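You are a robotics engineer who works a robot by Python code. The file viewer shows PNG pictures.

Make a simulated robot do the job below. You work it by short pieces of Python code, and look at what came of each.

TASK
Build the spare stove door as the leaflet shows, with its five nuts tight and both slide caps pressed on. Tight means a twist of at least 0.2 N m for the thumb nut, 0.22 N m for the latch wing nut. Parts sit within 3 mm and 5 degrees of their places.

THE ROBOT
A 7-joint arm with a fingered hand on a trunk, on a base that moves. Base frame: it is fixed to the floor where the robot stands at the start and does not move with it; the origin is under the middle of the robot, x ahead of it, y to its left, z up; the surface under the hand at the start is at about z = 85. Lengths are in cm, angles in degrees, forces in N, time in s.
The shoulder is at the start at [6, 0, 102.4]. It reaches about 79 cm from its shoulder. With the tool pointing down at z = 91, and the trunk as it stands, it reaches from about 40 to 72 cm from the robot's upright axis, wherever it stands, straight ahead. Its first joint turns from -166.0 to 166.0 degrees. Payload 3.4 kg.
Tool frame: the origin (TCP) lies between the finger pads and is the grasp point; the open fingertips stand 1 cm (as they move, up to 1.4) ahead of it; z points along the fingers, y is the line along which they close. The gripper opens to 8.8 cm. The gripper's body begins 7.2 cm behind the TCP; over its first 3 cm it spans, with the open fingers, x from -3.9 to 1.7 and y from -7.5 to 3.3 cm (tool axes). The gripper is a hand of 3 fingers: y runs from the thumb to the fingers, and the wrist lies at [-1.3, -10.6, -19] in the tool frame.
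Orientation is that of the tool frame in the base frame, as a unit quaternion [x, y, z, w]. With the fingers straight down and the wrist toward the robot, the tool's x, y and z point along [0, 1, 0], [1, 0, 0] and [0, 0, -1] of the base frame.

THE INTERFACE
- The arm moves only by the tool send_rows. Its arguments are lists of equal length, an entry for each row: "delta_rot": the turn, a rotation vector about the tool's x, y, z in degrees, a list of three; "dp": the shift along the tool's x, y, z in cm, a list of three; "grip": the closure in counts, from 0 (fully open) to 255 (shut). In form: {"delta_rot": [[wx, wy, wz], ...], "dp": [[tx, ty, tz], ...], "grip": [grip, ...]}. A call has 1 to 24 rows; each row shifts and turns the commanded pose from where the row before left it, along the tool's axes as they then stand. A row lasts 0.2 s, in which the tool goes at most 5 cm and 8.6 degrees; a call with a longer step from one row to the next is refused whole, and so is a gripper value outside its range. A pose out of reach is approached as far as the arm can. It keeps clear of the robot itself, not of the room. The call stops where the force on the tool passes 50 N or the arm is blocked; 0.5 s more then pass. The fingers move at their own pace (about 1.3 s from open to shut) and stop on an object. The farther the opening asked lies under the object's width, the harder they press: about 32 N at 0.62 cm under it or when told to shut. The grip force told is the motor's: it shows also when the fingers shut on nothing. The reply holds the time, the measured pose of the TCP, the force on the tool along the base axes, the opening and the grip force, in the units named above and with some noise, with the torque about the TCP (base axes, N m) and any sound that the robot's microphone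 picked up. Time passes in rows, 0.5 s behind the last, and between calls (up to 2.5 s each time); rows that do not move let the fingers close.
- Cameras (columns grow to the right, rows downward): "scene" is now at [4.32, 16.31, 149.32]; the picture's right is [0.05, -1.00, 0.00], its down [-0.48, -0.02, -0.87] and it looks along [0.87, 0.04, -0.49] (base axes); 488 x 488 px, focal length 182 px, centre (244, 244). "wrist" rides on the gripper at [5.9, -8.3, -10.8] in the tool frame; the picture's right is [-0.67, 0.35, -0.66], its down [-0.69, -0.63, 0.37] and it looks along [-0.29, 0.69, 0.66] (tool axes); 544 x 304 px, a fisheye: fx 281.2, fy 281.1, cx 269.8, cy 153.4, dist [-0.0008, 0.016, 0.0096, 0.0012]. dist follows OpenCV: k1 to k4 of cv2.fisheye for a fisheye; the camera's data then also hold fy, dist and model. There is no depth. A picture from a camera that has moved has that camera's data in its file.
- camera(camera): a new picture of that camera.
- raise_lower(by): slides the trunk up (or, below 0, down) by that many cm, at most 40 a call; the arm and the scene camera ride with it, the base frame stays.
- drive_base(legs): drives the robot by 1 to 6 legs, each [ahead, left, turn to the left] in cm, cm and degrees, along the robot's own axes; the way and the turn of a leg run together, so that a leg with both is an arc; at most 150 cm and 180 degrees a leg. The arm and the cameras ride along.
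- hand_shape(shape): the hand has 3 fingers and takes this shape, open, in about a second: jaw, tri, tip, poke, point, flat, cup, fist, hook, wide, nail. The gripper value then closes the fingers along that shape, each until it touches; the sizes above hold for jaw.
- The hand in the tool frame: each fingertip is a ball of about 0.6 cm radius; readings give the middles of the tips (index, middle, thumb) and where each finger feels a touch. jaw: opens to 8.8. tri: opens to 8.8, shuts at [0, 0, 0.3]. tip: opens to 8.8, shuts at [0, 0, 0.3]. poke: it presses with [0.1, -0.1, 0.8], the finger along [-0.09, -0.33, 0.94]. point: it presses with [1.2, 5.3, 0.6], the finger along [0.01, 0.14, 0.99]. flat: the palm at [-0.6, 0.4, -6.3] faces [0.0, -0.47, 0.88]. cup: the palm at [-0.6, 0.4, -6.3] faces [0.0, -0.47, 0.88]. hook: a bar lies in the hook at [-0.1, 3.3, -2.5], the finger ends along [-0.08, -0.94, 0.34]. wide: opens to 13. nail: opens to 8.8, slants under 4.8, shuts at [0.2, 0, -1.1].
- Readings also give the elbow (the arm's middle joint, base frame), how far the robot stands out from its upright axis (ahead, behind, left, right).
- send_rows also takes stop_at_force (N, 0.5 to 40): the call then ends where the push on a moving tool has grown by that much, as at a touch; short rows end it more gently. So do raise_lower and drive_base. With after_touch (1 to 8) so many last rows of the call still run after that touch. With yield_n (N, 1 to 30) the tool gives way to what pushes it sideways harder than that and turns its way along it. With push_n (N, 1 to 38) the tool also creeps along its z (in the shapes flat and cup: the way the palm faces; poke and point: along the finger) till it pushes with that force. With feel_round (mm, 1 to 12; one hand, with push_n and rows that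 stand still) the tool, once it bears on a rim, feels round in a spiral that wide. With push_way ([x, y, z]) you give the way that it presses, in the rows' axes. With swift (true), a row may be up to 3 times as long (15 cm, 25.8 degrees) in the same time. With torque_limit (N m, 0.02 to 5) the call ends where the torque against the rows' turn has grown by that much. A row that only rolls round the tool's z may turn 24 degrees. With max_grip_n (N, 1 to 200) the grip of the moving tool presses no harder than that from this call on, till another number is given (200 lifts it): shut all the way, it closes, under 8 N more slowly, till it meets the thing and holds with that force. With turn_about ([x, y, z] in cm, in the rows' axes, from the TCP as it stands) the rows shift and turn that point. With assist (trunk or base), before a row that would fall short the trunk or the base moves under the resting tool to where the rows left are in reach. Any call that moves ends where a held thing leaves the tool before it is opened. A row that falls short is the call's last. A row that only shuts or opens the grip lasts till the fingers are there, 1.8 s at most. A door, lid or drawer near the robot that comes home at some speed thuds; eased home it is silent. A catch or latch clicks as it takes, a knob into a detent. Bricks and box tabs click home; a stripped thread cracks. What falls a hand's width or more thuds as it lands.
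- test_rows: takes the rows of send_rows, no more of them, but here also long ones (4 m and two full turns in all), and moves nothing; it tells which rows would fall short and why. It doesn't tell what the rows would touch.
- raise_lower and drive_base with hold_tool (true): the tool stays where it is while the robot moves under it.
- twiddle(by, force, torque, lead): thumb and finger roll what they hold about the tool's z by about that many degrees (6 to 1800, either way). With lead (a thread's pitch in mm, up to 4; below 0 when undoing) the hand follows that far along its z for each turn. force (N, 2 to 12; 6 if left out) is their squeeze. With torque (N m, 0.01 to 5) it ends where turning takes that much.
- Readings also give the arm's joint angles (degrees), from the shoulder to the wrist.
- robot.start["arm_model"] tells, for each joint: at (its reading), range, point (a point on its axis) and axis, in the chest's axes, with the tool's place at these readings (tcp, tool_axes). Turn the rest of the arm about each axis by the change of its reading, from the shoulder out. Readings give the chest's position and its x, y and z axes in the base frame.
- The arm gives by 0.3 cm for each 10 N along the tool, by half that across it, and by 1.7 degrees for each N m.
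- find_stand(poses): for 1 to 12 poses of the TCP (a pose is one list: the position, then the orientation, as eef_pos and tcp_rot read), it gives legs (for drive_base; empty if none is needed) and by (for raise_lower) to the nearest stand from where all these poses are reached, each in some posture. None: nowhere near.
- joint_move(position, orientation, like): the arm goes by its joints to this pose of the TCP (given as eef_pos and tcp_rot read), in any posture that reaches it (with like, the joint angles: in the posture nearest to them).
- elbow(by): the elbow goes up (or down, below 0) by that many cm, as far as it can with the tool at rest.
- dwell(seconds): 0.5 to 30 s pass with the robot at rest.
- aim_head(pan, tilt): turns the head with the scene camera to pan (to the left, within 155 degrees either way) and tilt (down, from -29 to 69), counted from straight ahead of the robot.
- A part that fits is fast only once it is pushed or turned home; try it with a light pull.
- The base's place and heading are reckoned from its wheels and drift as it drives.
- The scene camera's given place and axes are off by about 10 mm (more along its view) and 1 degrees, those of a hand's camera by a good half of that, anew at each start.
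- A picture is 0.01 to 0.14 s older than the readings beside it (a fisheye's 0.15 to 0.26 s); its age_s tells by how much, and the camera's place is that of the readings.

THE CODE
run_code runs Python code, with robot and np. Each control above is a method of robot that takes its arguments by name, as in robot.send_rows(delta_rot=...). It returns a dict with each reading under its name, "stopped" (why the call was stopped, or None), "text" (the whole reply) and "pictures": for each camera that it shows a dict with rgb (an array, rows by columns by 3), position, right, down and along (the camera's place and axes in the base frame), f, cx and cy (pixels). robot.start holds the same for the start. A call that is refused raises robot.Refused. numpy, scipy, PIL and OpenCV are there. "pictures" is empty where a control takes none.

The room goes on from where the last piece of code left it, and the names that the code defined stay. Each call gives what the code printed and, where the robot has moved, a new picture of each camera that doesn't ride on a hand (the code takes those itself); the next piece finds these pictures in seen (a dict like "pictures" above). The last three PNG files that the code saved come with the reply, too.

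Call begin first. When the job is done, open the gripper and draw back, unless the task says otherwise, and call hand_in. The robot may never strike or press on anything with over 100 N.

Request:
begin()

```text
The code runs in /workdir/runs/start0.
clock: 0.0
eef_pos: [42.65, -26.02, 113.43]
tcp_rot: [0.707, 0.707, -0.001, 0.0]
ft_force: [0.3, -0.1, -0.3]
torque: [0.02, 0.03, 0.02]
finger_gap: 8.76
finger_force: 0.1
shape: jaw
fingertips: [[0.6, 4.86, 0.16], [-0.84, 5.03, 0.33], [-0.02, -4.94, 0.15]]
joint angles: [36.0, 7.9, -11.6, 79.7, 30.1, 68.2, -52.4]
elbow: [11.03, -4.66, 127.76]
trunk travel left (down, up): [-49.7, 9.3]
robot x, y, heading: [0.26, 0.06, 0.1]
stands out: [49.1, 24.5, 23.7, 32.2]
chest position: [-0.07, 0.08, 102.25]
chest axes: [[1.0, 0.0, 0.0005], [0.0, 1.0, -0.0001], [-0.0005, 0.0001, 1.0]]
head pan, tilt: [2.7, 29.1]
at 0 s; pictures: scene
```

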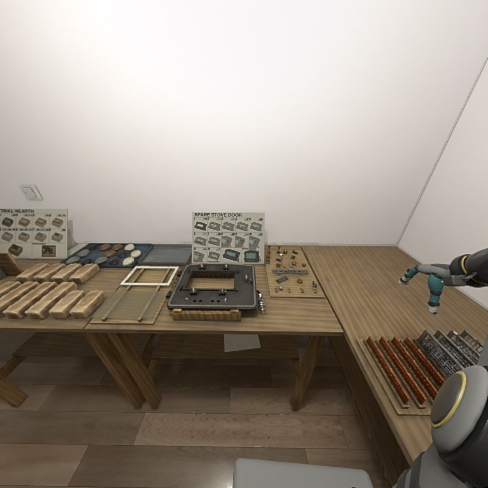

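```python
import numpy as np, cv2, time
from PIL import Image
s=robot.start
for k,v in s.items():
    if k not in('pictures',): print(k, ':', v)
p=s['pictures']['scene']
print({k:v for k,v in p.items() if k!='rgb'})
im=Image.fromarray(p['rgb']).crop((80,190,340,350)).resize((1300,800),Image.LANCZOS); im.save('a.png')
r=robot.camera(camera='wrist')
print(r.keys())
w=r['pictures']['wrist']
print({k:v for k,v in w.items() if k!='rgb'})
Image.fromarray(w['rgb']).resize((1088,608),Image.LANCZOS).save('b.png')
```

```text
stopped : None
text : clock: 0.0
eef_pos: [42.65, -26.02, 113.43]
tcp_rot: [0.707, 0.707, -0.001, 0.0]
ft_force: [0.3, -0.1, -0.3]
torque: [0.02, 0.03, 0.02]
finger_gap: 8.76
finger_force: 0.1
shape: jaw
fingertips: [[0.6, 4.86, 0.16], [-0.84, 5.03, 0.33], [-0.02, -4.94, 0.15]]
joint angles: [36.0, 7.9, -11.6, 79.7, 30.1, 68.2, -52.4]
elbow: [11.03, -4.66, 127.76]
trunk travel left (down, up): [-49.7, 9.3]
robot x, y, heading: [0.26, 0.06, 0.1]
stands out: [49.1, 24.5, 23.7, 32.2]
chest position: [-0.07, 0.08, 102.25]
chest axes: [[1.0, 0.0, 0.0005], [0.0, 1.0, -0.0001], [-0.0005, 0.0001, 1.0]]
head pan, tilt: [2.7, 29.1]
clock : 0.0
eef_pos : [42.65, -26.02, 113.43]
tcp_rot : [0.707, 0.707, -0.001, 0.0]
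ft_force : [0.3, -0.1, -0.3]
torque : [0.02, 0.03, 0.02]
finger_gap : 8.76
finger_force : 0.1
shape : jaw
fingertips : [[0.6, 4.86, 0.16], [-0.84, 5.03, 0.33], [-0.02, -4.94, 0.15]]
joint angles : [36.0, 7.9, -11.6, 79.7, 30.1, 68.2, -52.4]
elbow : [11.03, -4.66, 127.76]
trunk travel left (down, up) : [-49.7, 9.3]
robot x, y, heading : [0.26, 0.06, 0.1]
stands out : [49.1, 24.5, 23.7, 32.2]
chest position : [-0.07, 0.08, 102.25]
chest axes : [[1.0, 0.0, 0.0005], [0.0, 1.0, -0.0001], [-0.0005, 0.0001, 1.0]]
head pan, tilt : [2.7, 29.1]
arm_model : {'at': [36.04, 7.88, -11.56, 79.67, 30.06, 68.24, -52.37], 'range': [[-164.0, 164.0], [-84.0, 118.0], [-147.0, 147.0], [2.0, 147.0], [-164.0, 164.0], [-115.0, 115.0], [-172.0, 172.0]], 'point': [[6.04, -0.01, -15.32], [6.05, -0.01, 0.03], [6.92, -0.65, 7.77], [11.23, -4.63, 25.36], [17.92, -11.76, 29.23], [32.19, -27.3, 30.18], [36.4, -27.3, 24.59]], 'axis': [[-0.0005, 0.0001, -1.0], [0.5883, 0.8087, -0.0002], [0.1113, -0.0808, 0.9905], [0.7368, 0.6755, -0.0277], [0.676, -0.7355, 0.045], [0.6327, 0.6106, 0.4763], [0.6014, -0.0001, -0.7989]], 'slides': [False, False, False, False, False, False, False], 'tcp': [42.78, -26.03, 11.19], 'tool_axes': [[0.0, 1.0, -0.0001], [1.0, 0.0, -0.0005], [-0.0005, -0.0001, -1.0]]}
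{'position': array([  4.32,  16.31, 149.32]), 'right': array([ 4.660e-02, -9.989e-01,  2.000e-04]), 'down': array([-0.4847, -0.0228, -0.8744]), 'along': array([ 0.8734,  0.0407, -0.4853]), 'f': 181.9, 'cx': 244.0, 'cy': 244.0, 'age_s': 0.032}
dict_keys(['stopped', 'text', 'taken', 'pictures'])
{'position': array([ 34.3 , -20.14, 124.25]), 'right': array([ 0.3477, -0.6705,  0.6554]), 'down': array([-0.6291, -0.6851, -0.3672]), 'along': array([ 0.6952, -0.2846, -0.6601]), 'f': 281.2, 'cx': 269.8, 'cy': 153.4, 'fy': 281.1, 'dist': array([-0.0008,  0.016 ,  0.0096,  0.0012]), 'model': 'fisheye', 'age_s': 0.187}
at 0 s; pictures: a.png, b.png
```

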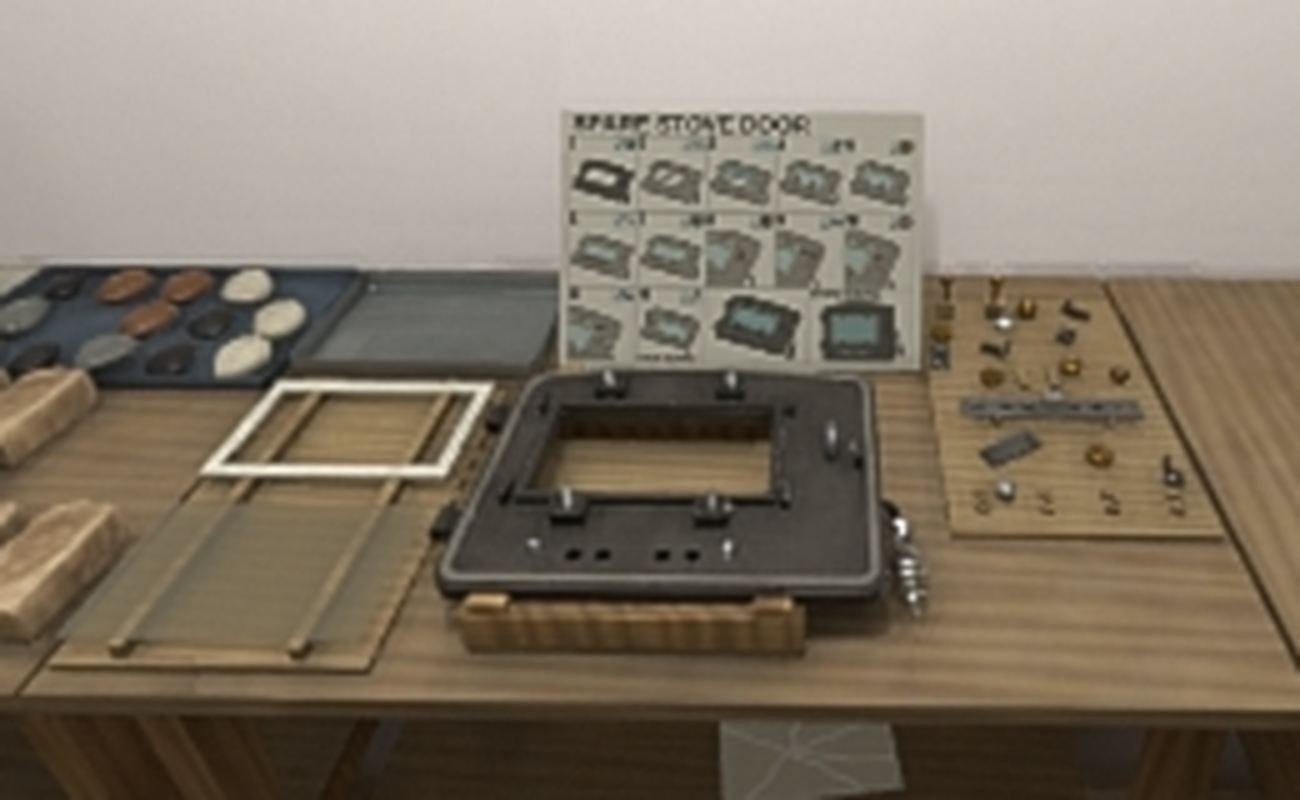

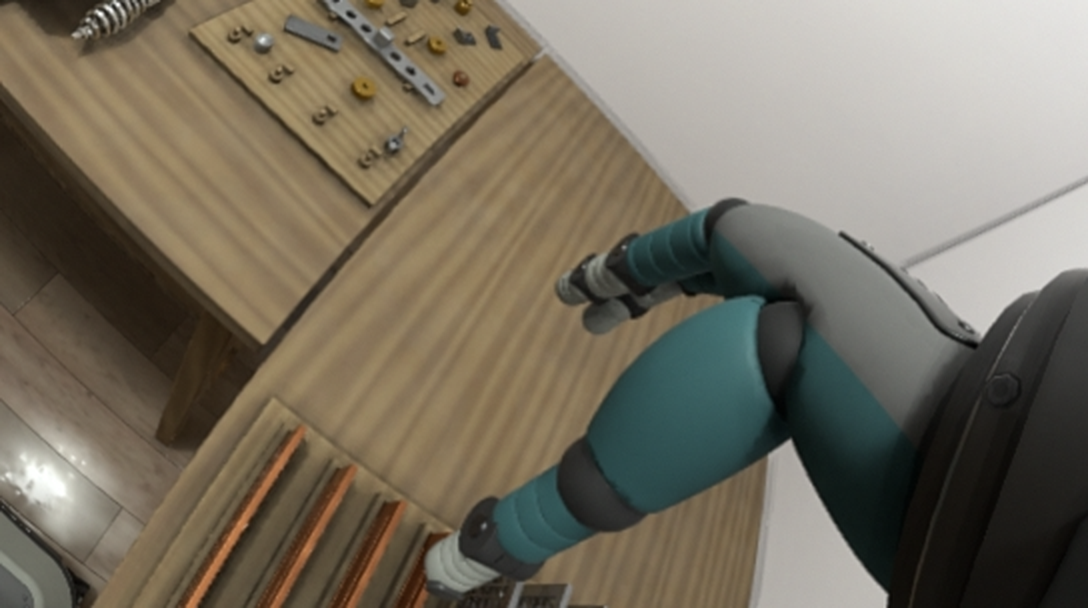

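```python
from scipy.spatial.transform import Rotation as Rot
import pickle, os
def ray(p,u,v):
    x=(u-p['cx'])/p['f']; y=(v-p['cy'])/p.get('fy',p['f'])
    if p.get('model')=='fisheye':
        td=np.hypot(x,y); k=p['dist']; t=td
        for _ in range(20):
            t2=t*t
            f=t*(1+k[0]*t2+k[1]*t2**2+k[2]*t2**3+k[3]*t2**4)-td
            df=1+3*k[0]*t2+5*k[1]*t2**2+7*k[2]*t2**3+9*k[3]*t2**4
            t-=f/df
        s=np.sin(t)/td if td>1e-9 else 1
        d=np.array([x*s,y*s,np.cos(t)])
    else:
        d=np.array([x,y,1.]); d/=np.linalg.norm(d)
    return d[0]*p['right']+d[1]*p['down']+d[2]*p['along']
def onz(p,u,v,z):
    d=ray(p,u,v); t=(z-p['position'][2])/d[2]; return p['position']+t*d
def proj(p,X):
    X=np.asarray(X,float); D=X-p['position']
    x=D@p['right']; y=D@p['down']; z=D@p['along']
    if p.get('model')=='fisheye':
        r=np.hypot(x,y); t=np.arctan2(r,z); k=p['dist']; t2=t*t
        td=t*(1+k[0]*t2+k[1]*t2**2+k[2]*t2**3+k[3]*t2**4)
        s=td/np.maximum(r,1e-9)
        return np.stack([p['cx']+p['f']*x*s,p['cy']+p['fy']*y*s],-1)
    return np.stack([p['cx']+p['f']*x/z,p['cy']+p['f']*y/z],-1)
p=robot.start['pictures']['scene']
for n,(u,v) in dict(tl=(84,330),tr=(338,333),back=(250,245),doorFL=(168,309),doorFR=(256,309),doorBR=(253,265),leafL=(192,264),leafR=(264,264),boardFL=(270,297),boardFR=(324,297),boardBL=(265,246),glassFL=(90,323),glassFR=(154,323),gaskBL=(135,266),side=(400,420),side2=(340,335)).items():
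    print(n,onz(p,u,v,85).round(1))
print(os.listdir('.'))
```

```text
tl [47.5 81.3 85. ]
tr [ 50.8 -18.   85. ]
back [118.8  17.3  85. ]
doorFL [59.2 52.6 85. ]
doorFR [61.  13.6 85. ]
doorBR [94.3 15.1 85. ]
leafL [93.6 52.1 85. ]
leafR [95.6  8.4 85. ]
boardFL [68.5  6.9 85. ]
boardFR [ 69.7 -18.9  85. ]
boardBL [117.8   6.6  85. ]
glassFL [50.7 81.5 85. ]
glassFR [51.9 55.3 85. ]
gaskBL [89.9 85.6 85. ]
side [ 25.8 -24.2  85. ]
side2 [ 50.  -18.4  85. ]
['now.json', '.link', '.new', 'a.png', '.mark', '.shown', 'printed.txt', 'pics', 'b.png']
at 0 s; pictures: none, as the robot has not moved
```

```python
ims=[]
for pan,tilt in [(0,60),(70,45),(-70,45),(150,45)]:
    r=robot.aim_head(pan=pan,tilt=tilt)
    pp=robot.camera(camera='scene')['pictures']['scene']
    ims.append(pp['rgb'])
    print(pp['position'],pp['along'])
Image.fromarray(np.vstack([np.hstack(ims[:2]),np.hstack(ims[2:])])).save('a.png')
r=robot.aim_head(pan=0,tilt=45)
print(r['text'])
```

```text
[  1.37  15.82 144.4 ] [ 5.020e-01 -1.000e-04 -8.649e-01]
[ -2.92  24.46 146.55] [ 0.2416  0.6633 -0.7082]
[ -2.92   7.18 146.56] [ 0.2419 -0.6635 -0.7079]
[-14.02  20.44 146.55] [-0.6103  0.3546 -0.7084]
clock: 12.1
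eef_pos: [42.65, -26.02, 113.43]
tcp_rot: [0.707, 0.707, -0.001, 0.0]
ft_force: [0.1, 0.6, 0.8]
torque: [0.0, 0.0, -0.03]
finger_gap: 8.76
finger_force: 0.0
shape: jaw
fingertips: [[0.6, 4.86, 0.16], [-0.84, 5.03, 0.33], [-0.02, -4.94, 0.15]]
joint angles: [36.0, 7.9, -11.6, 79.7, 30.1, 68.2, -52.4]
elbow: [11.03, -4.66, 127.76]
trunk travel left (down, up): [-49.7, 9.3]
robot x, y, heading: [0.26, 0.06, 0.1]
stands out: [49.1, 24.5, 23.7, 32.2]
chest position: [-0.07, 0.08, 102.25]
chest axes: [[1.0, 0.0, 0.0005], [0.0, 1.0, -0.0001], [-0.0005, 0.0001, 1.0]]
head pan, tilt: [0.1, 45.1]
at 12 s; pictures: scene, a.png
```

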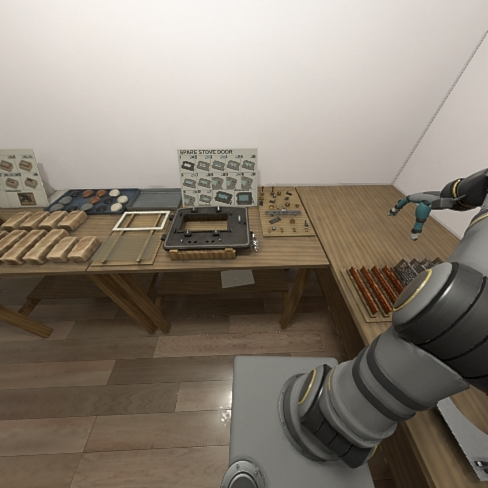

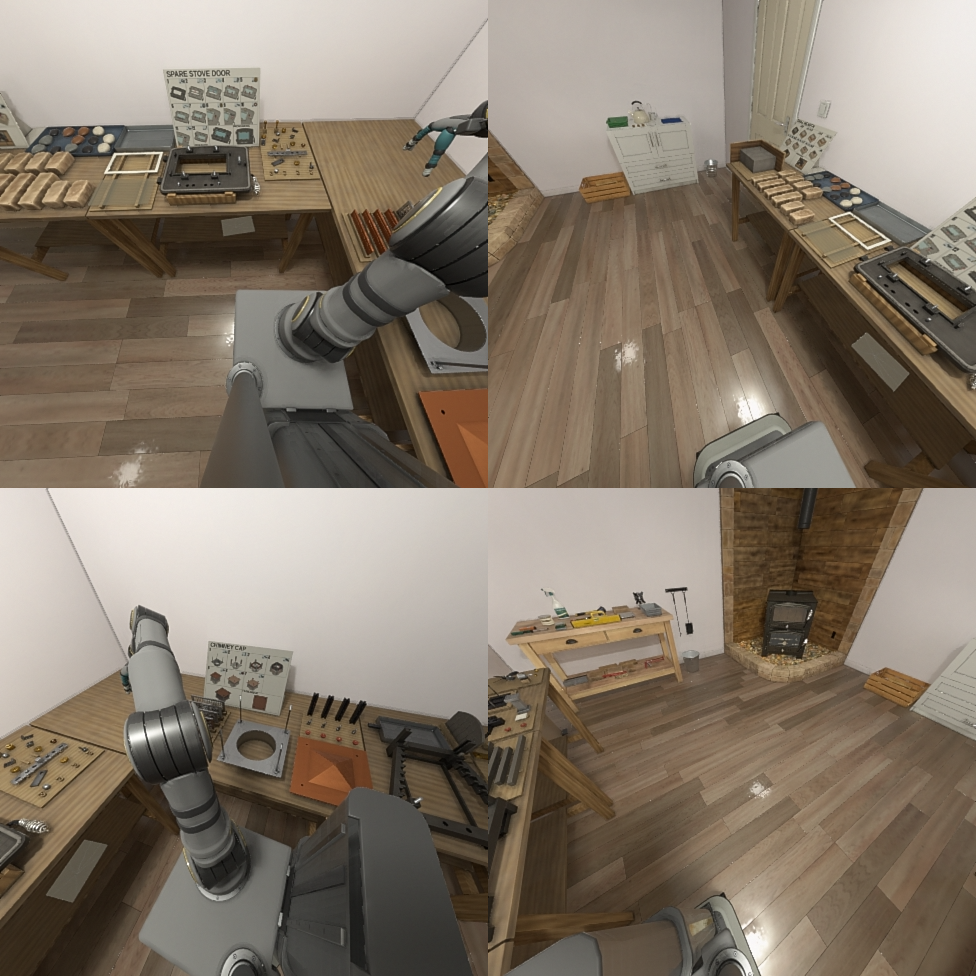

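```python
p0=robot.camera(camera='scene')['pictures']['scene']
r=robot.drive_base(legs=[[0,28,0]])
print(r['text'])
p1=robot.camera(camera='scene')['pictures']['scene']
r=robot.drive_base(legs=[[12,0,0]])
print(r['text'])
p2=robot.camera(camera='scene')['pictures']['scene']
Image.fromarray(p0['rgb']).crop((60,130,360,290)).resize((1500,800),Image.LANCZOS).save('a.png')
Image.fromarray(p2['rgb']).crop((130,140,430,330)).resize((1500,950),Image.LANCZOS).save('b.png')
```

```text
clock: 14.1
eef_pos: [42.86, 2.16, 113.54]
tcp_rot: [0.706, 0.708, -0.001, 0.0]
ft_force: [0.2, 0.4, -0.6]
torque: [-0.01, -0.02, 0.0]
finger_gap: 8.77
finger_force: 0.1
shape: jaw
fingertips: [[0.6, 4.86, 0.16], [-0.84, 5.03, 0.33], [-0.02, -4.94, 0.15]]
joint angles: [36.1, 7.9, -11.6, 79.7, 30.1, 68.2, -52.4]
elbow: [11.21, 23.83, 127.45]
trunk travel left (down, up): [-49.7, 9.3]
robot x, y, heading: [-0.05, 28.29, -0.1]
stands out: [49.1, 24.5, 24.3, 32.3]
chest position: [-0.1, 28.13, 102.35]
chest axes: [[1.0, 0.002, 0.0005], [-0.002, 1.0, 0.0004], [-0.0005, -0.0004, 1.0]]
head pan, tilt: [0.1, 45.1]
clock: 15.7
eef_pos: [54.8, 2.18, 113.48]
tcp_rot: [0.706, 0.708, -0.001, 0.0]
ft_force: [-0.6, 0.0, 0.2]
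torque: [0.01, -0.02, -0.01]
finger_gap: 8.77
finger_force: 0.2
shape: jaw
fingertips: [[0.6, 4.86, 0.16], [-0.84, 5.03, 0.33], [-0.02, -4.94, 0.15]]
joint angles: [36.1, 8.0, -11.6, 79.6, 30.1, 68.2, -52.5]
elbow: [23.29, 23.92, 127.88]
trunk travel left (down, up): [-49.7, 9.3]
robot x, y, heading: [11.97, 28.26, 0.1]
stands out: [49.1, 26.1, 24.5, 32.3]
chest position: [11.84, 28.36, 102.28]
chest axes: [[1.0, 0.0018, 0.0003], [-0.0018, 1.0, -0.0001], [-0.0003, 0.0001, 1.0]]
head pan, tilt: [0.1, 45.1]
at 16 s; pictures: scene, a.png, b.png
```

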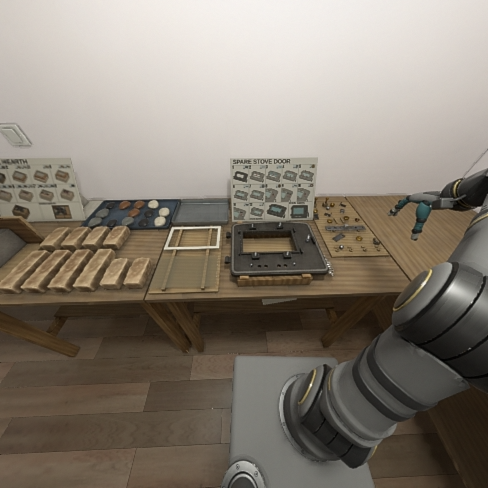

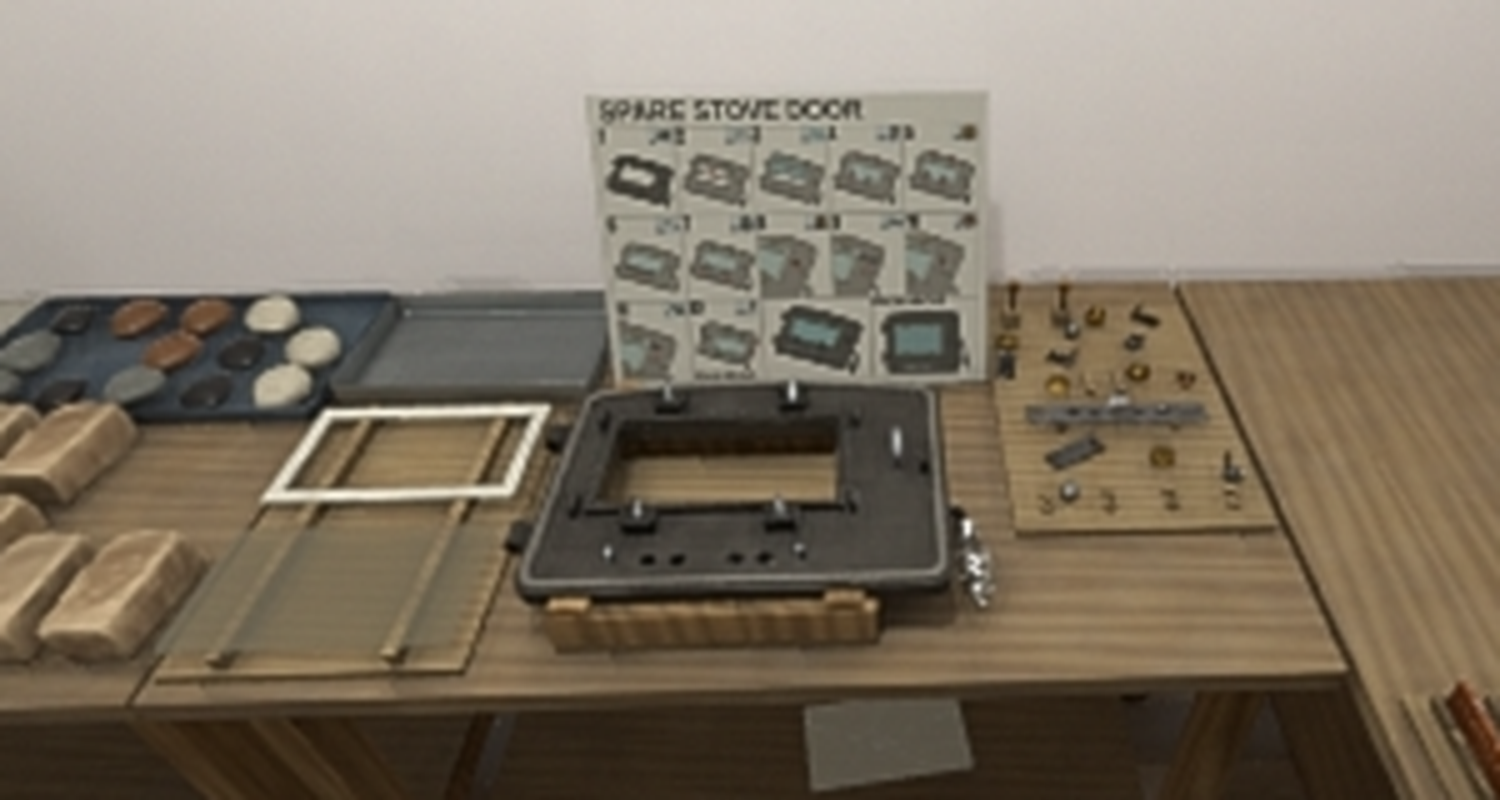

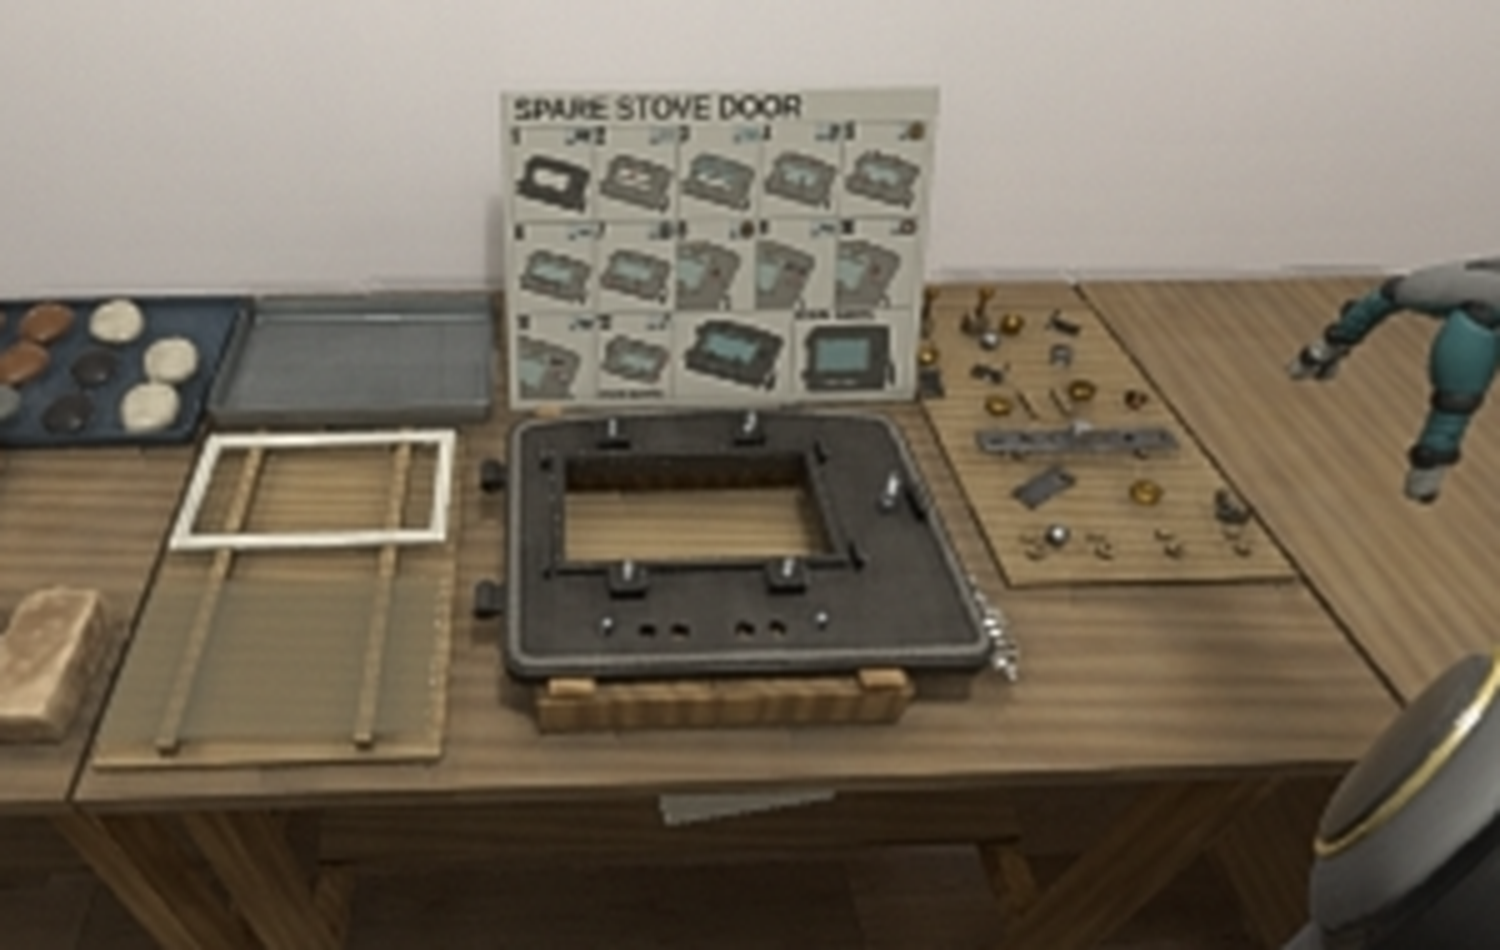

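```python
def tri(obs):
    A=np.zeros((3,3));b=np.zeros(3)
    for p,u,v in obs:
        d=ray(p,u,v);M=np.eye(3)-np.outer(d,d);A+=M;b+=M@p['position']
    X=np.linalg.solve(A,b)
    res=[np.round(proj(p,X)-[u,v],1).tolist() for p,u,v in obs]
    return X,res
def A_(x,y): return (p0,60+x/5-.5,130+y/5-.5)
def B_(x,y): return (p2,130+x/5-.5,140+y/5-.5)
for n,a,b in [('tableFL',(135,706),(77,797)),('tableFR',(1345,670),(1410,720)),('glassboardFL',(157,678),(95,763)),('glassboardFR',(465,668),(440,755)),
 ('boardFL',(1018,530),(1010,582)),('boardFR',(1277,526),(1296,576)),('boardBR',(1172,284),(1075,285)),('leafTL',(585,95),(501,91)),('leafTR',(988,92),(940,86)),
 ('leafBR',(985,380),(915,400)),('stud FL',(637,508),(628,567)),('stud FR',(779,505),(788,565)),('studBL',(669,393),(612,427)),('studBR',(792,388),(749,420)),('gaskFL',(264,500),(172,548)),('gaskBR',(549,405),(455,431))]:
    X,res=tri([A_(*a),B_(*b)]);print(n,X.round(1),res)
```

```text
tableFL [46.9 79.2 87.3] [[-0.4, 0.4], [0.4, -0.5]]
tableFR [ 54.3 -21.6  84.3] [[0.4, -1.8], [-0.5, 2.0]]
glassboardFL [49.4 78.7 87.7] [[-0.5, 0.4], [0.4, -0.6]]
glassboardFR [50.2 53.7 87.8] [[-0.5, 0.8], [0.4, -0.9]]
boardFL [66.4  7.  88.5] [[-0.2, 0.6], [0.2, -0.6]]
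boardFR [ 67.  -17.6  88.5] [[-0.2, 0.5], [0.2, -0.5]]
boardBR [113.5 -16.5  89.1] [[-0.1, 0.3], [0.1, -0.3]]
leafTL [105.1  51.1 114.5] [[-0.0, 0.3], [0.1, -0.4]]
leafTR [106.5   9.1 114.5] [[-0.1, 0.2], [0.1, -0.2]]
leafBR [90.4  9.  89.4] [[-0.1, 0.4], [0.2, -0.5]]
stud FL [61.  40.  96.1] [[-0.1, 0.3], [0.1, -0.4]]
stud FR [61.1 28.  96.3] [[-0.1, 0.4], [0.2, -0.5]]
studBL [77.9 40.7 96. ] [[-0.2, 0.6], [0.2, -0.7]]
studBR [78.2 28.7 96.5] [[-0.1, 0.5], [0.2, -0.5]]
gaskFL [68.3 78.1 90.5] [[-0.4, 0.6], [0.4, -0.7]]
gaskBR [83.6 55.6 90.7] [[-0.1, 0.4], [0.2, -0.5]]
at 16 s; pictures: none, as the robot has not moved
```

```python
LAST={}
def upd(r):
    global LAST
    if 'eef_pos' in r: LAST=r
    return r
def pose():
    return np.array(LAST['eef_pos'],float), Rot.from_quat(LAST['tcp_rot']).as_matrix()
def brief(r,extra=''):
    keys=['eef_pos','tcp_rot','ft_force','torque','finger_gap','finger_force']
    s=' '.join(f"{k}={r.get(k)}" for k in keys)
    known=('clock','eef_pos','tcp_rot','ft_force','torque','finger_gap','finger_force','shape','fingertips','joint angles','elbow','trunk travel','robot x','stands out','chest','head pan')
    oth=[l for l in r['text'].split('\n') if not l.startswith(known)]
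    print(extra,s,'STOP:' if r.get('stopped') else '',r.get('stopped') or '',' | '.join(oth))
GRIP=0
def mkrows(P0,R0,P1,R1,step=4.0,astep=7.5,n=None):
    rv=Rot.from_matrix(R0.T@R1).as_rotvec()
    if n is None:
        n=int(max(1,np.ceil(np.linalg.norm(P1-P0)/step),np.ceil(np.degrees(np.linalg.norm(rv))/astep)))
    dr=[];dp=[];R=R0.copy();dR=Rot.from_rotvec(rv/n).as_matrix()
    for i in range(n):
        dp.append((R.T@((P1-P0)/n)).tolist());dr.append(np.degrees(rv/n).tolist());R=R@dR
    return dr,dp
def send(dr,dp,grip=None,**kw):
    global GRIP
    if grip is None: grip=GRIP
    g=[int(grip)]*len(dr) if np.isscalar(grip) else [int(x) for x in grip]
    r=robot.send_rows(delta_rot=dr,dp=dp,grip=g,**kw)
    GRIP=g[-1]
    return upd(r)
def goto(P,R=None,grip=None,step=4.0,astep=7.5,v=True,**kw):
    P0,R0=pose()
    if R is None:R=R0
    dr,dp=mkrows(P0,R0,np.array(P,float),R,step,astep)
    for i in range(0,len(dr),24):
        r=send(dr[i:i+24],dp[i:i+24],grip,**kw)
        if r.get('stopped'):break
    if v: brief(r,'goto')
    return r
def test(P,R):
    P0,R0=pose();dr,dp=mkrows(P0,R0,np.array(P,float),R,n=12)
    r=robot.test_rows(delta_rot=dr,dp=dp,grip=[GRIP]*len(dr));return r['text']
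def Rdown(yaw=0):
    # tool down; yaw (deg, ccw from above) of tool y from base +x
    return Rot.from_euler('z',yaw,degrees=True).as_matrix()@np.array([[0,1,0],[1,0,0],[0,0,-1.]])
def shot(cam='wrist'):
    p=robot.camera(camera=cam)['pictures'][cam]; p['tool']=pose(); p['base']=LAST.get('robot x, y, heading'); return p
def save(p,name='a.png',box=None,k=2):
    im=Image.fromarray(p['rgb'] if isinstance(p,dict) else p)
    if box: im=im.crop(box)
    im.resize((int(im.width*k),int(im.height*k)),Image.LANCZOS).save(name)
r=upd(robot.raise_lower(by=7)); print(r['text'])
w=shot(); P,R=pose()
CP=R.T@(w['position']-P); CR=R.T@np.stack([w['right'],w['down'],w['along']],1)
print(CP,CR)
save(w,'a.png')
```

```text
clock: 17.2
eef_pos: [54.51, 2.37, 120.48]
tcp_rot: [0.706, 0.708, 0.0, 0.001]
ft_force: [0.2, -0.5, -0.6]
torque: [0.01, -0.01, -0.01]
finger_gap: 8.77
finger_force: 0.0
shape: jaw
fingertips: [[0.6, 4.86, 0.16], [-0.84, 5.03, 0.33], [-0.02, -4.94, 0.15]]
joint angles: [36.1, 7.9, -11.6, 79.7, 30.1, 68.2, -52.5]
elbow: [23.2, 23.81, 134.96]
trunk travel left (down, up): [-56.7, 2.3]
robot x, y, heading: [11.95, 28.25, 0.1]
stands out: [49.0, 26.1, 24.5, 32.2]
chest position: [11.93, 28.27, 109.16]
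chest axes: [[1.0, 0.0018, 0.0005], [-0.0018, 1.0, -0.0001], [-0.0005, 0.0001, 1.0]]
head pan, tilt: [0.1, 45.1]
[  5.74779163  -8.12850408 -10.78964377] [[-0.67131161 -0.68380057 -0.28582965]
 [ 0.34763051 -0.63095564  0.69345838]
 [-0.65455945  0.36627811  0.66138564]]
at 17 s; pictures: scene, a.png
```

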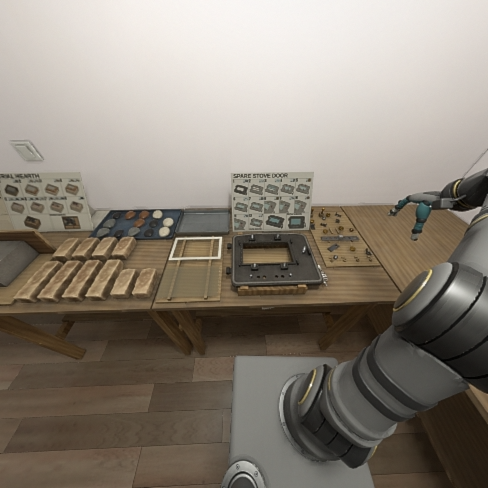

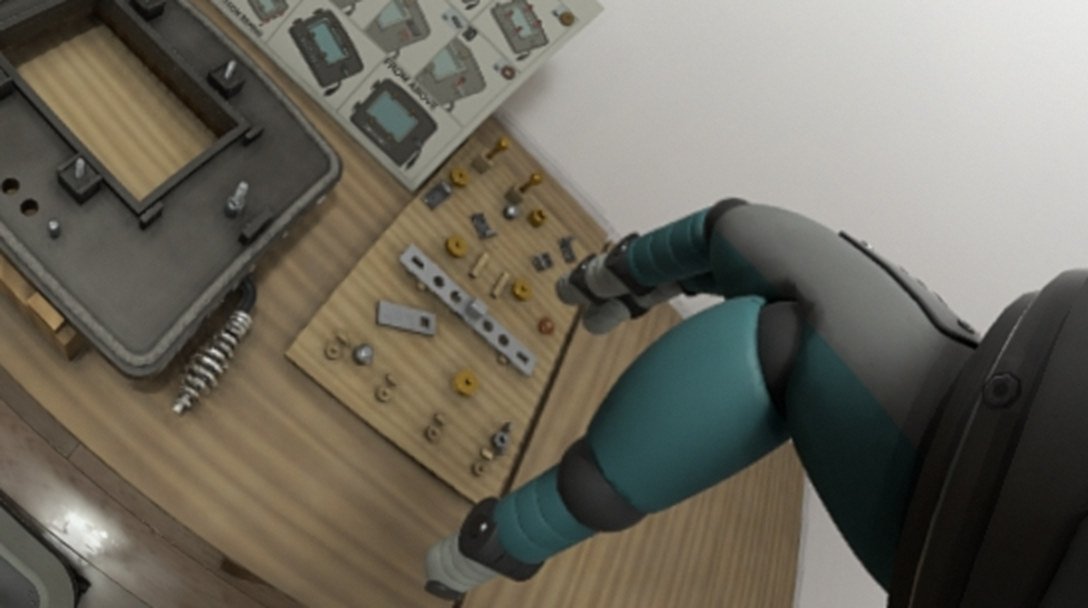

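```python
r=upd(robot.hand_shape(shape='fist')); brief(r)
def Rpitch(yaw=0,pitch=0,roll=0):
    # pitch>0: fingers swing forward (toward tool +y)
    return Rdown(yaw)@Rot.from_euler('x',-pitch,degrees=True).as_matrix()@Rot.from_euler('y',roll,degrees=True).as_matrix()
def viewpose(Q,D,R,uv=(150,150)):
    pp=dict(w); pp['right'],pp['down'],pp['along']=(R@CR).T
    d=ray(pp,*uv); C=np.array(Q)-D*d
    return C-R@CP
Rv=Rpitch(0,28); print(Rv[:,2])
Pv=viewpose([98,30,102],32,Rv); print(Pv)
print(test(Pv,Rv))
```

```text
eef_pos=[54.51, 2.38, 120.51] tcp_rot=[0.706, 0.708, 0.0, 0.001] ft_force=[0.4, 0.2, 0.9] torque=[0.01, 0.01, 0.04] finger_gap=0.01 finger_force=0.0   
[ 0.46947156  0.         -0.88294759]
[ 83.20329219  23.45086278 113.38373652]
every row is in reach
fingertips at the last pose, as now bent (base frame): [[80.8, 23.8, 117.2], [80.7, 22.5, 117.2], [84.3, 25.1, 115.8]]
at 19 s; pictures: scene
```

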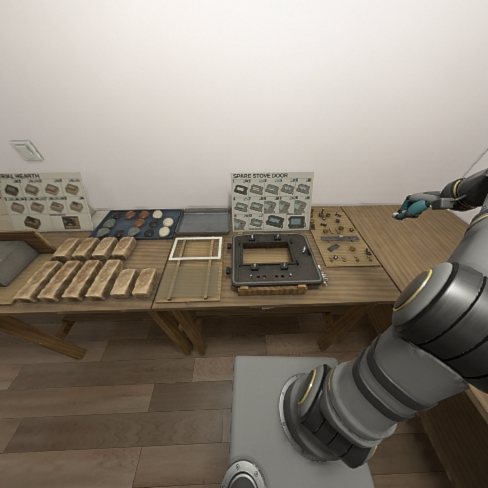

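```python
r=goto(Pv,Rv); print(r['joint angles'],r['elbow'])
robot.dwell(seconds=0.5)
w1=shot(); save(w1,'a.png')
def rect(p,O,U,V,ur,vr,ppc=30,interp=cv2.INTER_CUBIC):
    us=np.arange(ur[0],ur[1],1/ppc)+.5/ppc; vs=np.arange(vr[0],vr[1],1/ppc)+.5/ppc
    X=np.array(O)[None,None]+us[None,:,None]*np.array(U)[None,None]+vs[:,None,None]*np.array(V)[None,None]
    uv=proj(p,X).astype(np.float32)
    return cv2.remap(p['rgb'],uv[...,0],uv[...,1],interp)
LO=np.array([105.5,51,114.5]);LU=np.array([0,-1.,0]);LV=np.array([-0.52,0,-0.854])
Image.fromarray(rect(w1,LO,LU,LV,(-2,44),(-2,32),30)).save('b.png')
```

```text
goto eef_pos=[83.42, 23.54, 113.37] tcp_rot=[0.687, 0.685, 0.172, 0.17] ft_force=[-0.4, 0.2, 0.5] torque=[-0.04, 0.03, 0.01] finger_gap=0.01 finger_force=0.0   joints allow a turn about the tool's z of: [70.0, -50.0]
[7.5, 31.9, 0.2, 72.6, 31.6, 12.5, -34.0] [34.7, 26.21, 129.56]
at 22 s; pictures: scene, a.png, b.png
```

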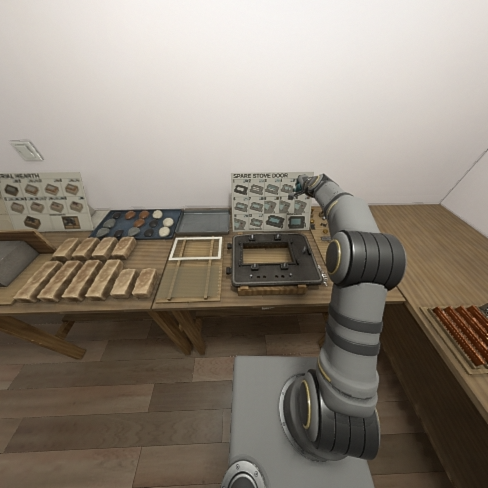

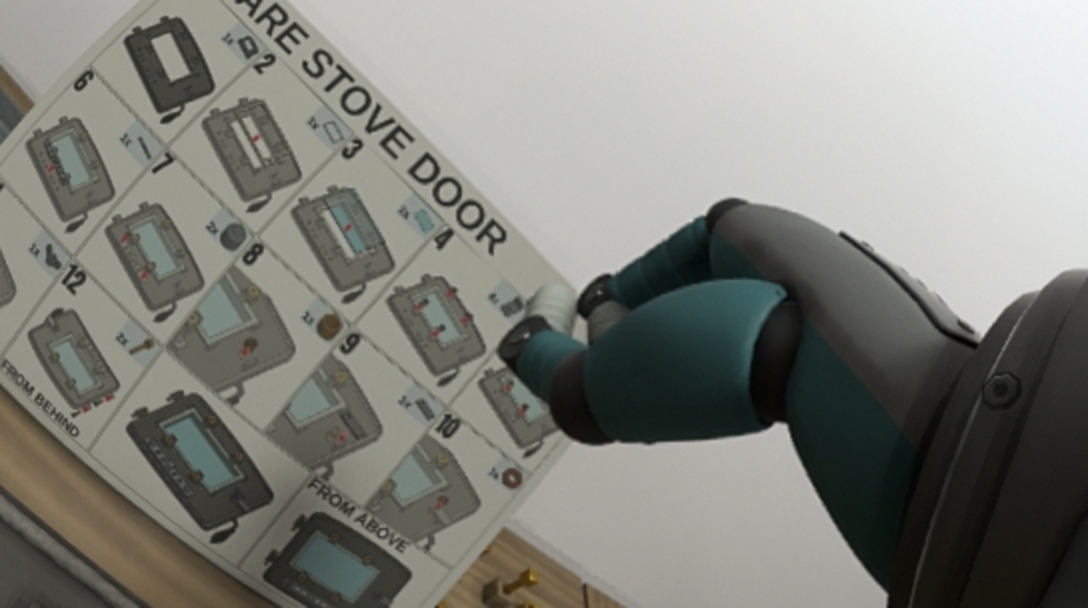

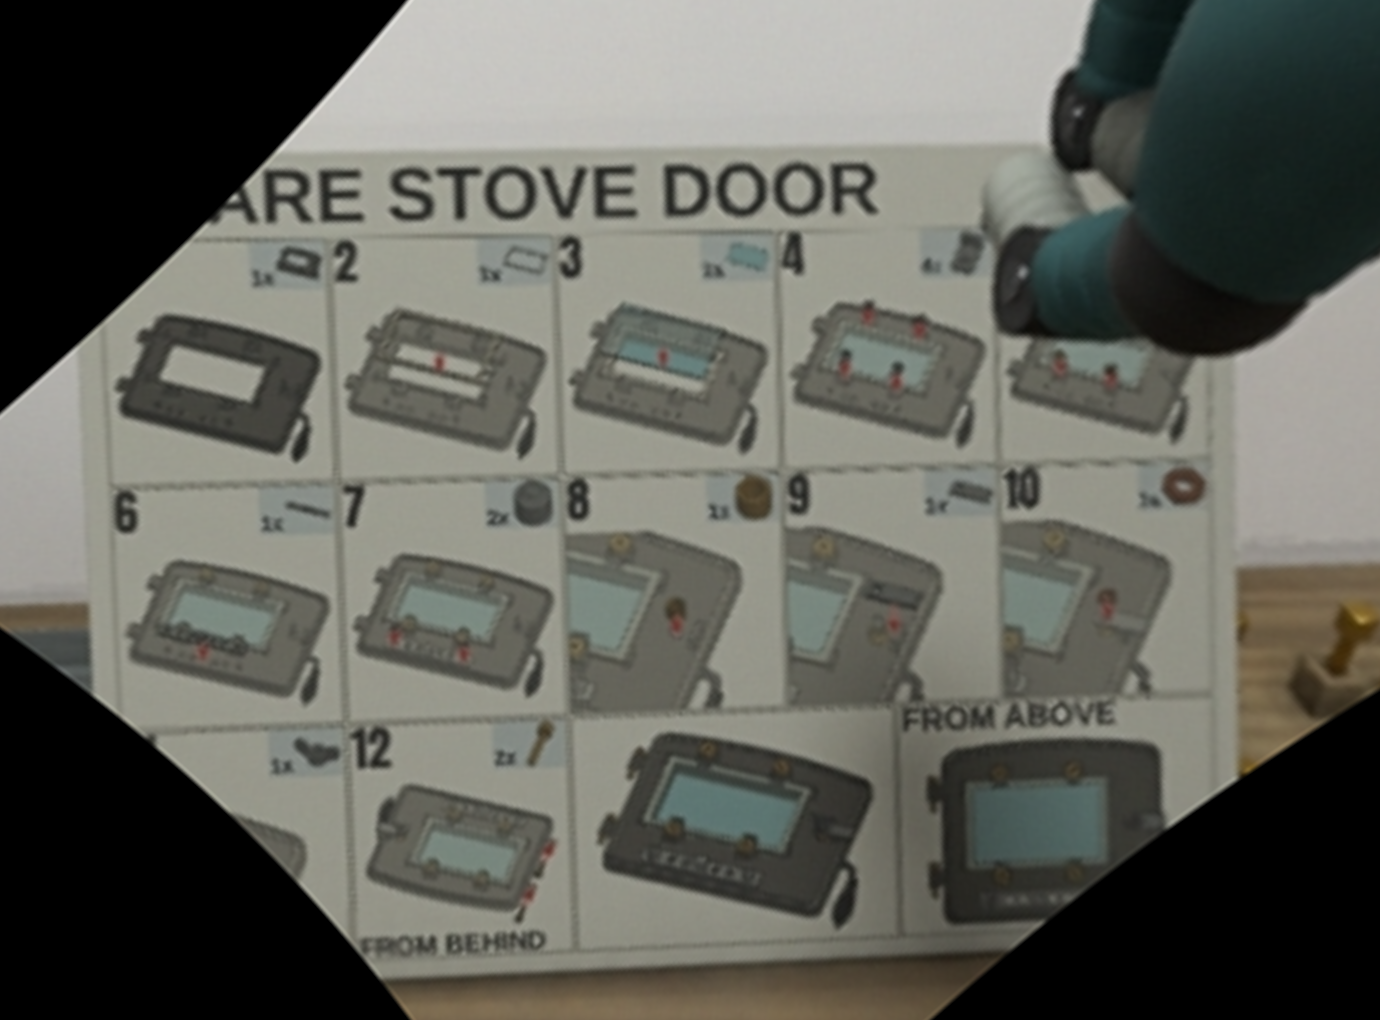

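```python
Pv2=viewpose([98,40,102],30,Rv); 
r=goto(Pv2,Rv)
robot.dwell(seconds=0.5)
w2=shot()
def autotri(pa,pb,O,U,V,ur,vr,ppc=20):
    A=rect(pa,O,U,V,ur,vr,ppc);B=rect(pb,O,U,V,ur,vr,ppc)
    s=cv2.SIFT_create(contrastThreshold=0.01)
    ka,da=s.detectAndCompute(cv2.cvtColor(A,cv2.COLOR_RGB2GRAY),None);kb,db=s.detectAndCompute(cv2.cvtColor(B,cv2.COLOR_RGB2GRAY),None)
    m=cv2.BFMatcher().knnMatch(da,db,k=2);out=[]
    for a,b in m:
        if a.distance<0.7*b.distance:
            xa=np.array(ka[a.queryIdx].pt)+.5;xb=np.array(kb[a.trainIdx].pt)+.5
            if np.linalg.norm(xa-xb)>4*ppc: continue
            Xa=O+U*(ur[0]+xa[0]/ppc)+V*(vr[0]+xa[1]/ppc);Xb=O+U*(ur[0]+xb[0]/ppc)+V*(vr[0]+xb[1]/ppc)
            X,res=tri([(pa,*proj(pa,Xa)),(pb,*proj(pb,Xb))]);out.append(np.r_[X,np.abs(res).max()])
    return np.array(out)
X=autotri(w1,w2,LO,LU,LV,(-2,44),(-2,32));print(len(X),np.median(X[:,3]))
X=X[X[:,3]<2.5][:,:3]
for it in range(4):
    c=X.mean(0);n=np.linalg.svd(X-c)[2][2];e=(X-c)@n;print(len(X),c,n,e.std());X=X[np.abs(e)<2*e.std()]
Image.fromarray(rect(w2,LO,LU,LV,(-2,44),(-2,32),30)).save('b.png')
```

```text
goto eef_pos=[84.78, 33.26, 112.32] tcp_rot=[0.686, 0.686, 0.169, 0.173] ft_force=[0.8, -0.1, 0.1] torque=[0.03, 0.03, 0.03] finger_gap=0.01 finger_force=0.0   joints allow a turn about the tool's z of: [60.0, -60.0]
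532 0.2
526 [99.91407179 36.70113538 98.5032892 ] [-0.86937058 -0.03131515  0.49316748] 1.1652731695896392
515 [99.97484653 36.7529467  98.59715978] [-0.86606913 -0.03295647  0.49883678] 0.15833127028913227
502 [100.00236316  36.89091805  98.65246599] [-0.86631772 -0.03262993  0.49842643] 0.09598216865684987
464 [100.05244005  37.30875871  98.76932105] [-0.86645915 -0.0325203   0.49818768] 0.07266751110180342
at 24 s; pictures: scene, b.png
```

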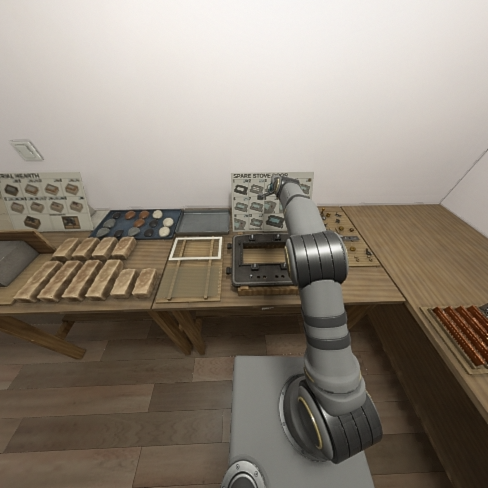

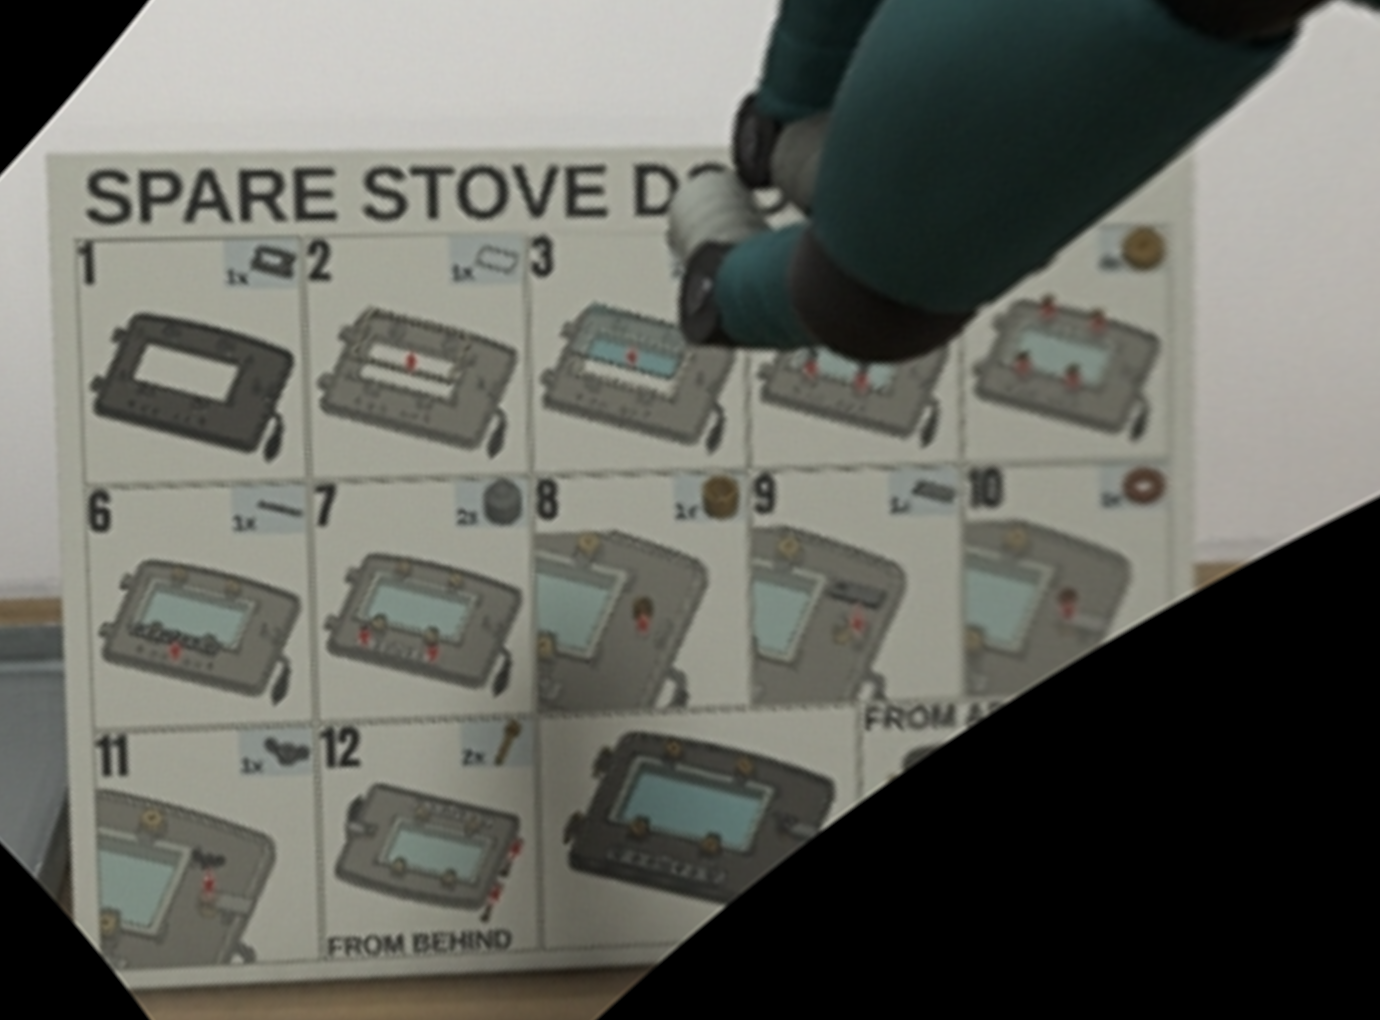

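```python
Ln=n*np.sign(-n[0]); Lc=c.copy()
LU=np.cross([0,0,1.],Ln); LU/=np.linalg.norm(LU); LU*=np.sign(-LU[1]); LV=np.cross(Ln,LU); LV*=np.sign(-LV[2])
def onplane(p,u,v,c,n):
    d=ray(p,u,v);return p['position']+d*((c-p['position'])@n)/(d@n)
LO_old=np.array([105.5,51,114.5]);
def oldpix(p,x,y): return proj(p,LO_old+np.array([0,-1.,0])*(x/30-2)+np.array([-0.52,0,-0.854])*(y/30-2))
LO=onplane(w2,*oldpix(w2,46,155),Lc,Ln); print('TL',LO, 'TR',onplane(w2,*oldpix(w2,1196,146),Lc,Ln),'BL',onplane(w2,*oldpix(w2,78,988),Lc,Ln),LU,LV)
r=goto(pose()[0]+[-9,0,3]); r=upd(robot.drive_base(legs=[[8,0,0]])); brief(r); print(r['robot x, y, heading'])
FIST=np.array([[x,y,z] for x in(-2.4,2.3) for y in(-4.4,3.5) for z in(-10.9,-1)])
def clear(P,R):
    X=P+FIST@R.T; return ((X-Lc)@Ln).min().round(1), X[:,2].min().round(1)
Rv=Rpitch(2,28)
for u,v in [(6,8),(17,8),(28,8),(37,8),(6,16),(37,16)]:
    Pv=viewpose(LO+u*LU+v*LV,18.5,Rv,(140,150)); print(u,v,Pv.round(1),clear(Pv,Rv),test(Pv,Rv).split('\n')[0])
```

```text
TL [106.65444493  52.55825311 111.24711993] TR [108.27112516   9.60430478 111.25497253] BL [91.3728219  51.69689346 84.61275238] [ 0.037506  -0.9992964  0.       ] [-0.49783716 -0.01868503 -0.86706922]
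goto eef_pos=[75.95, 33.32, 115.51] tcp_rot=[0.686, 0.686, 0.169, 0.173] ft_force=[-0.1, 0.5, 0.5] torque=[0.01, 0.0, -0.01] finger_gap=0.01 finger_force=0.1   joints allow a turn about the tool's z of: [0.0, 0.0]
 eef_pos=[84.07, 33.22, 115.41] tcp_rot=[0.686, 0.686, 0.169, 0.173] ft_force=[-0.3, -0.6, 0.2] torque=[-0.01, -0.01, 0.02] finger_gap=0.01 finger_force=0.0   
[20.21, 28.02, -0.0]
6 8 [100.   39.6 108.8] (np.float64(4.0), np.float64(107.7)) every row is in reach
17 8 [100.4  28.6 108.8] (np.float64(4.0), np.float64(107.7)) every row is in reach
28 8 [100.8  17.6 108.8] (np.float64(4.0), np.float64(107.7)) would fall short: row 12 (row 12: the arm is stretched; short by 1.9 cm and 0.0 degrees; no clear posture reaches the last pose from here; it does with the base 10.0 cm ahead and 0.0 to the left; with assist the robot looks for a place from which the rows are in reach)
37 8 [101.2   8.6 108.8] (np.float64(4.0), np.float64(107.7)) would fall short: row 10, 11, 12 (row 10: the arm is stretched; short by 0.8 cm and 0.0 degrees; no clear posture reaches the last pose from here; it does with the base 10.0 cm ahead and 0.0 to the left; with assist the robot looks for a place from which the rows are in reach)
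6 16 [ 96.   39.5 101.9] (np.float64(4.0), np.float64(100.7)) every row is in reach
37 16 [ 97.2   8.5 101.9] (np.float64(4.0), np.float64(100.7)) every row is in reach
at 28 s; pictures: scene
```

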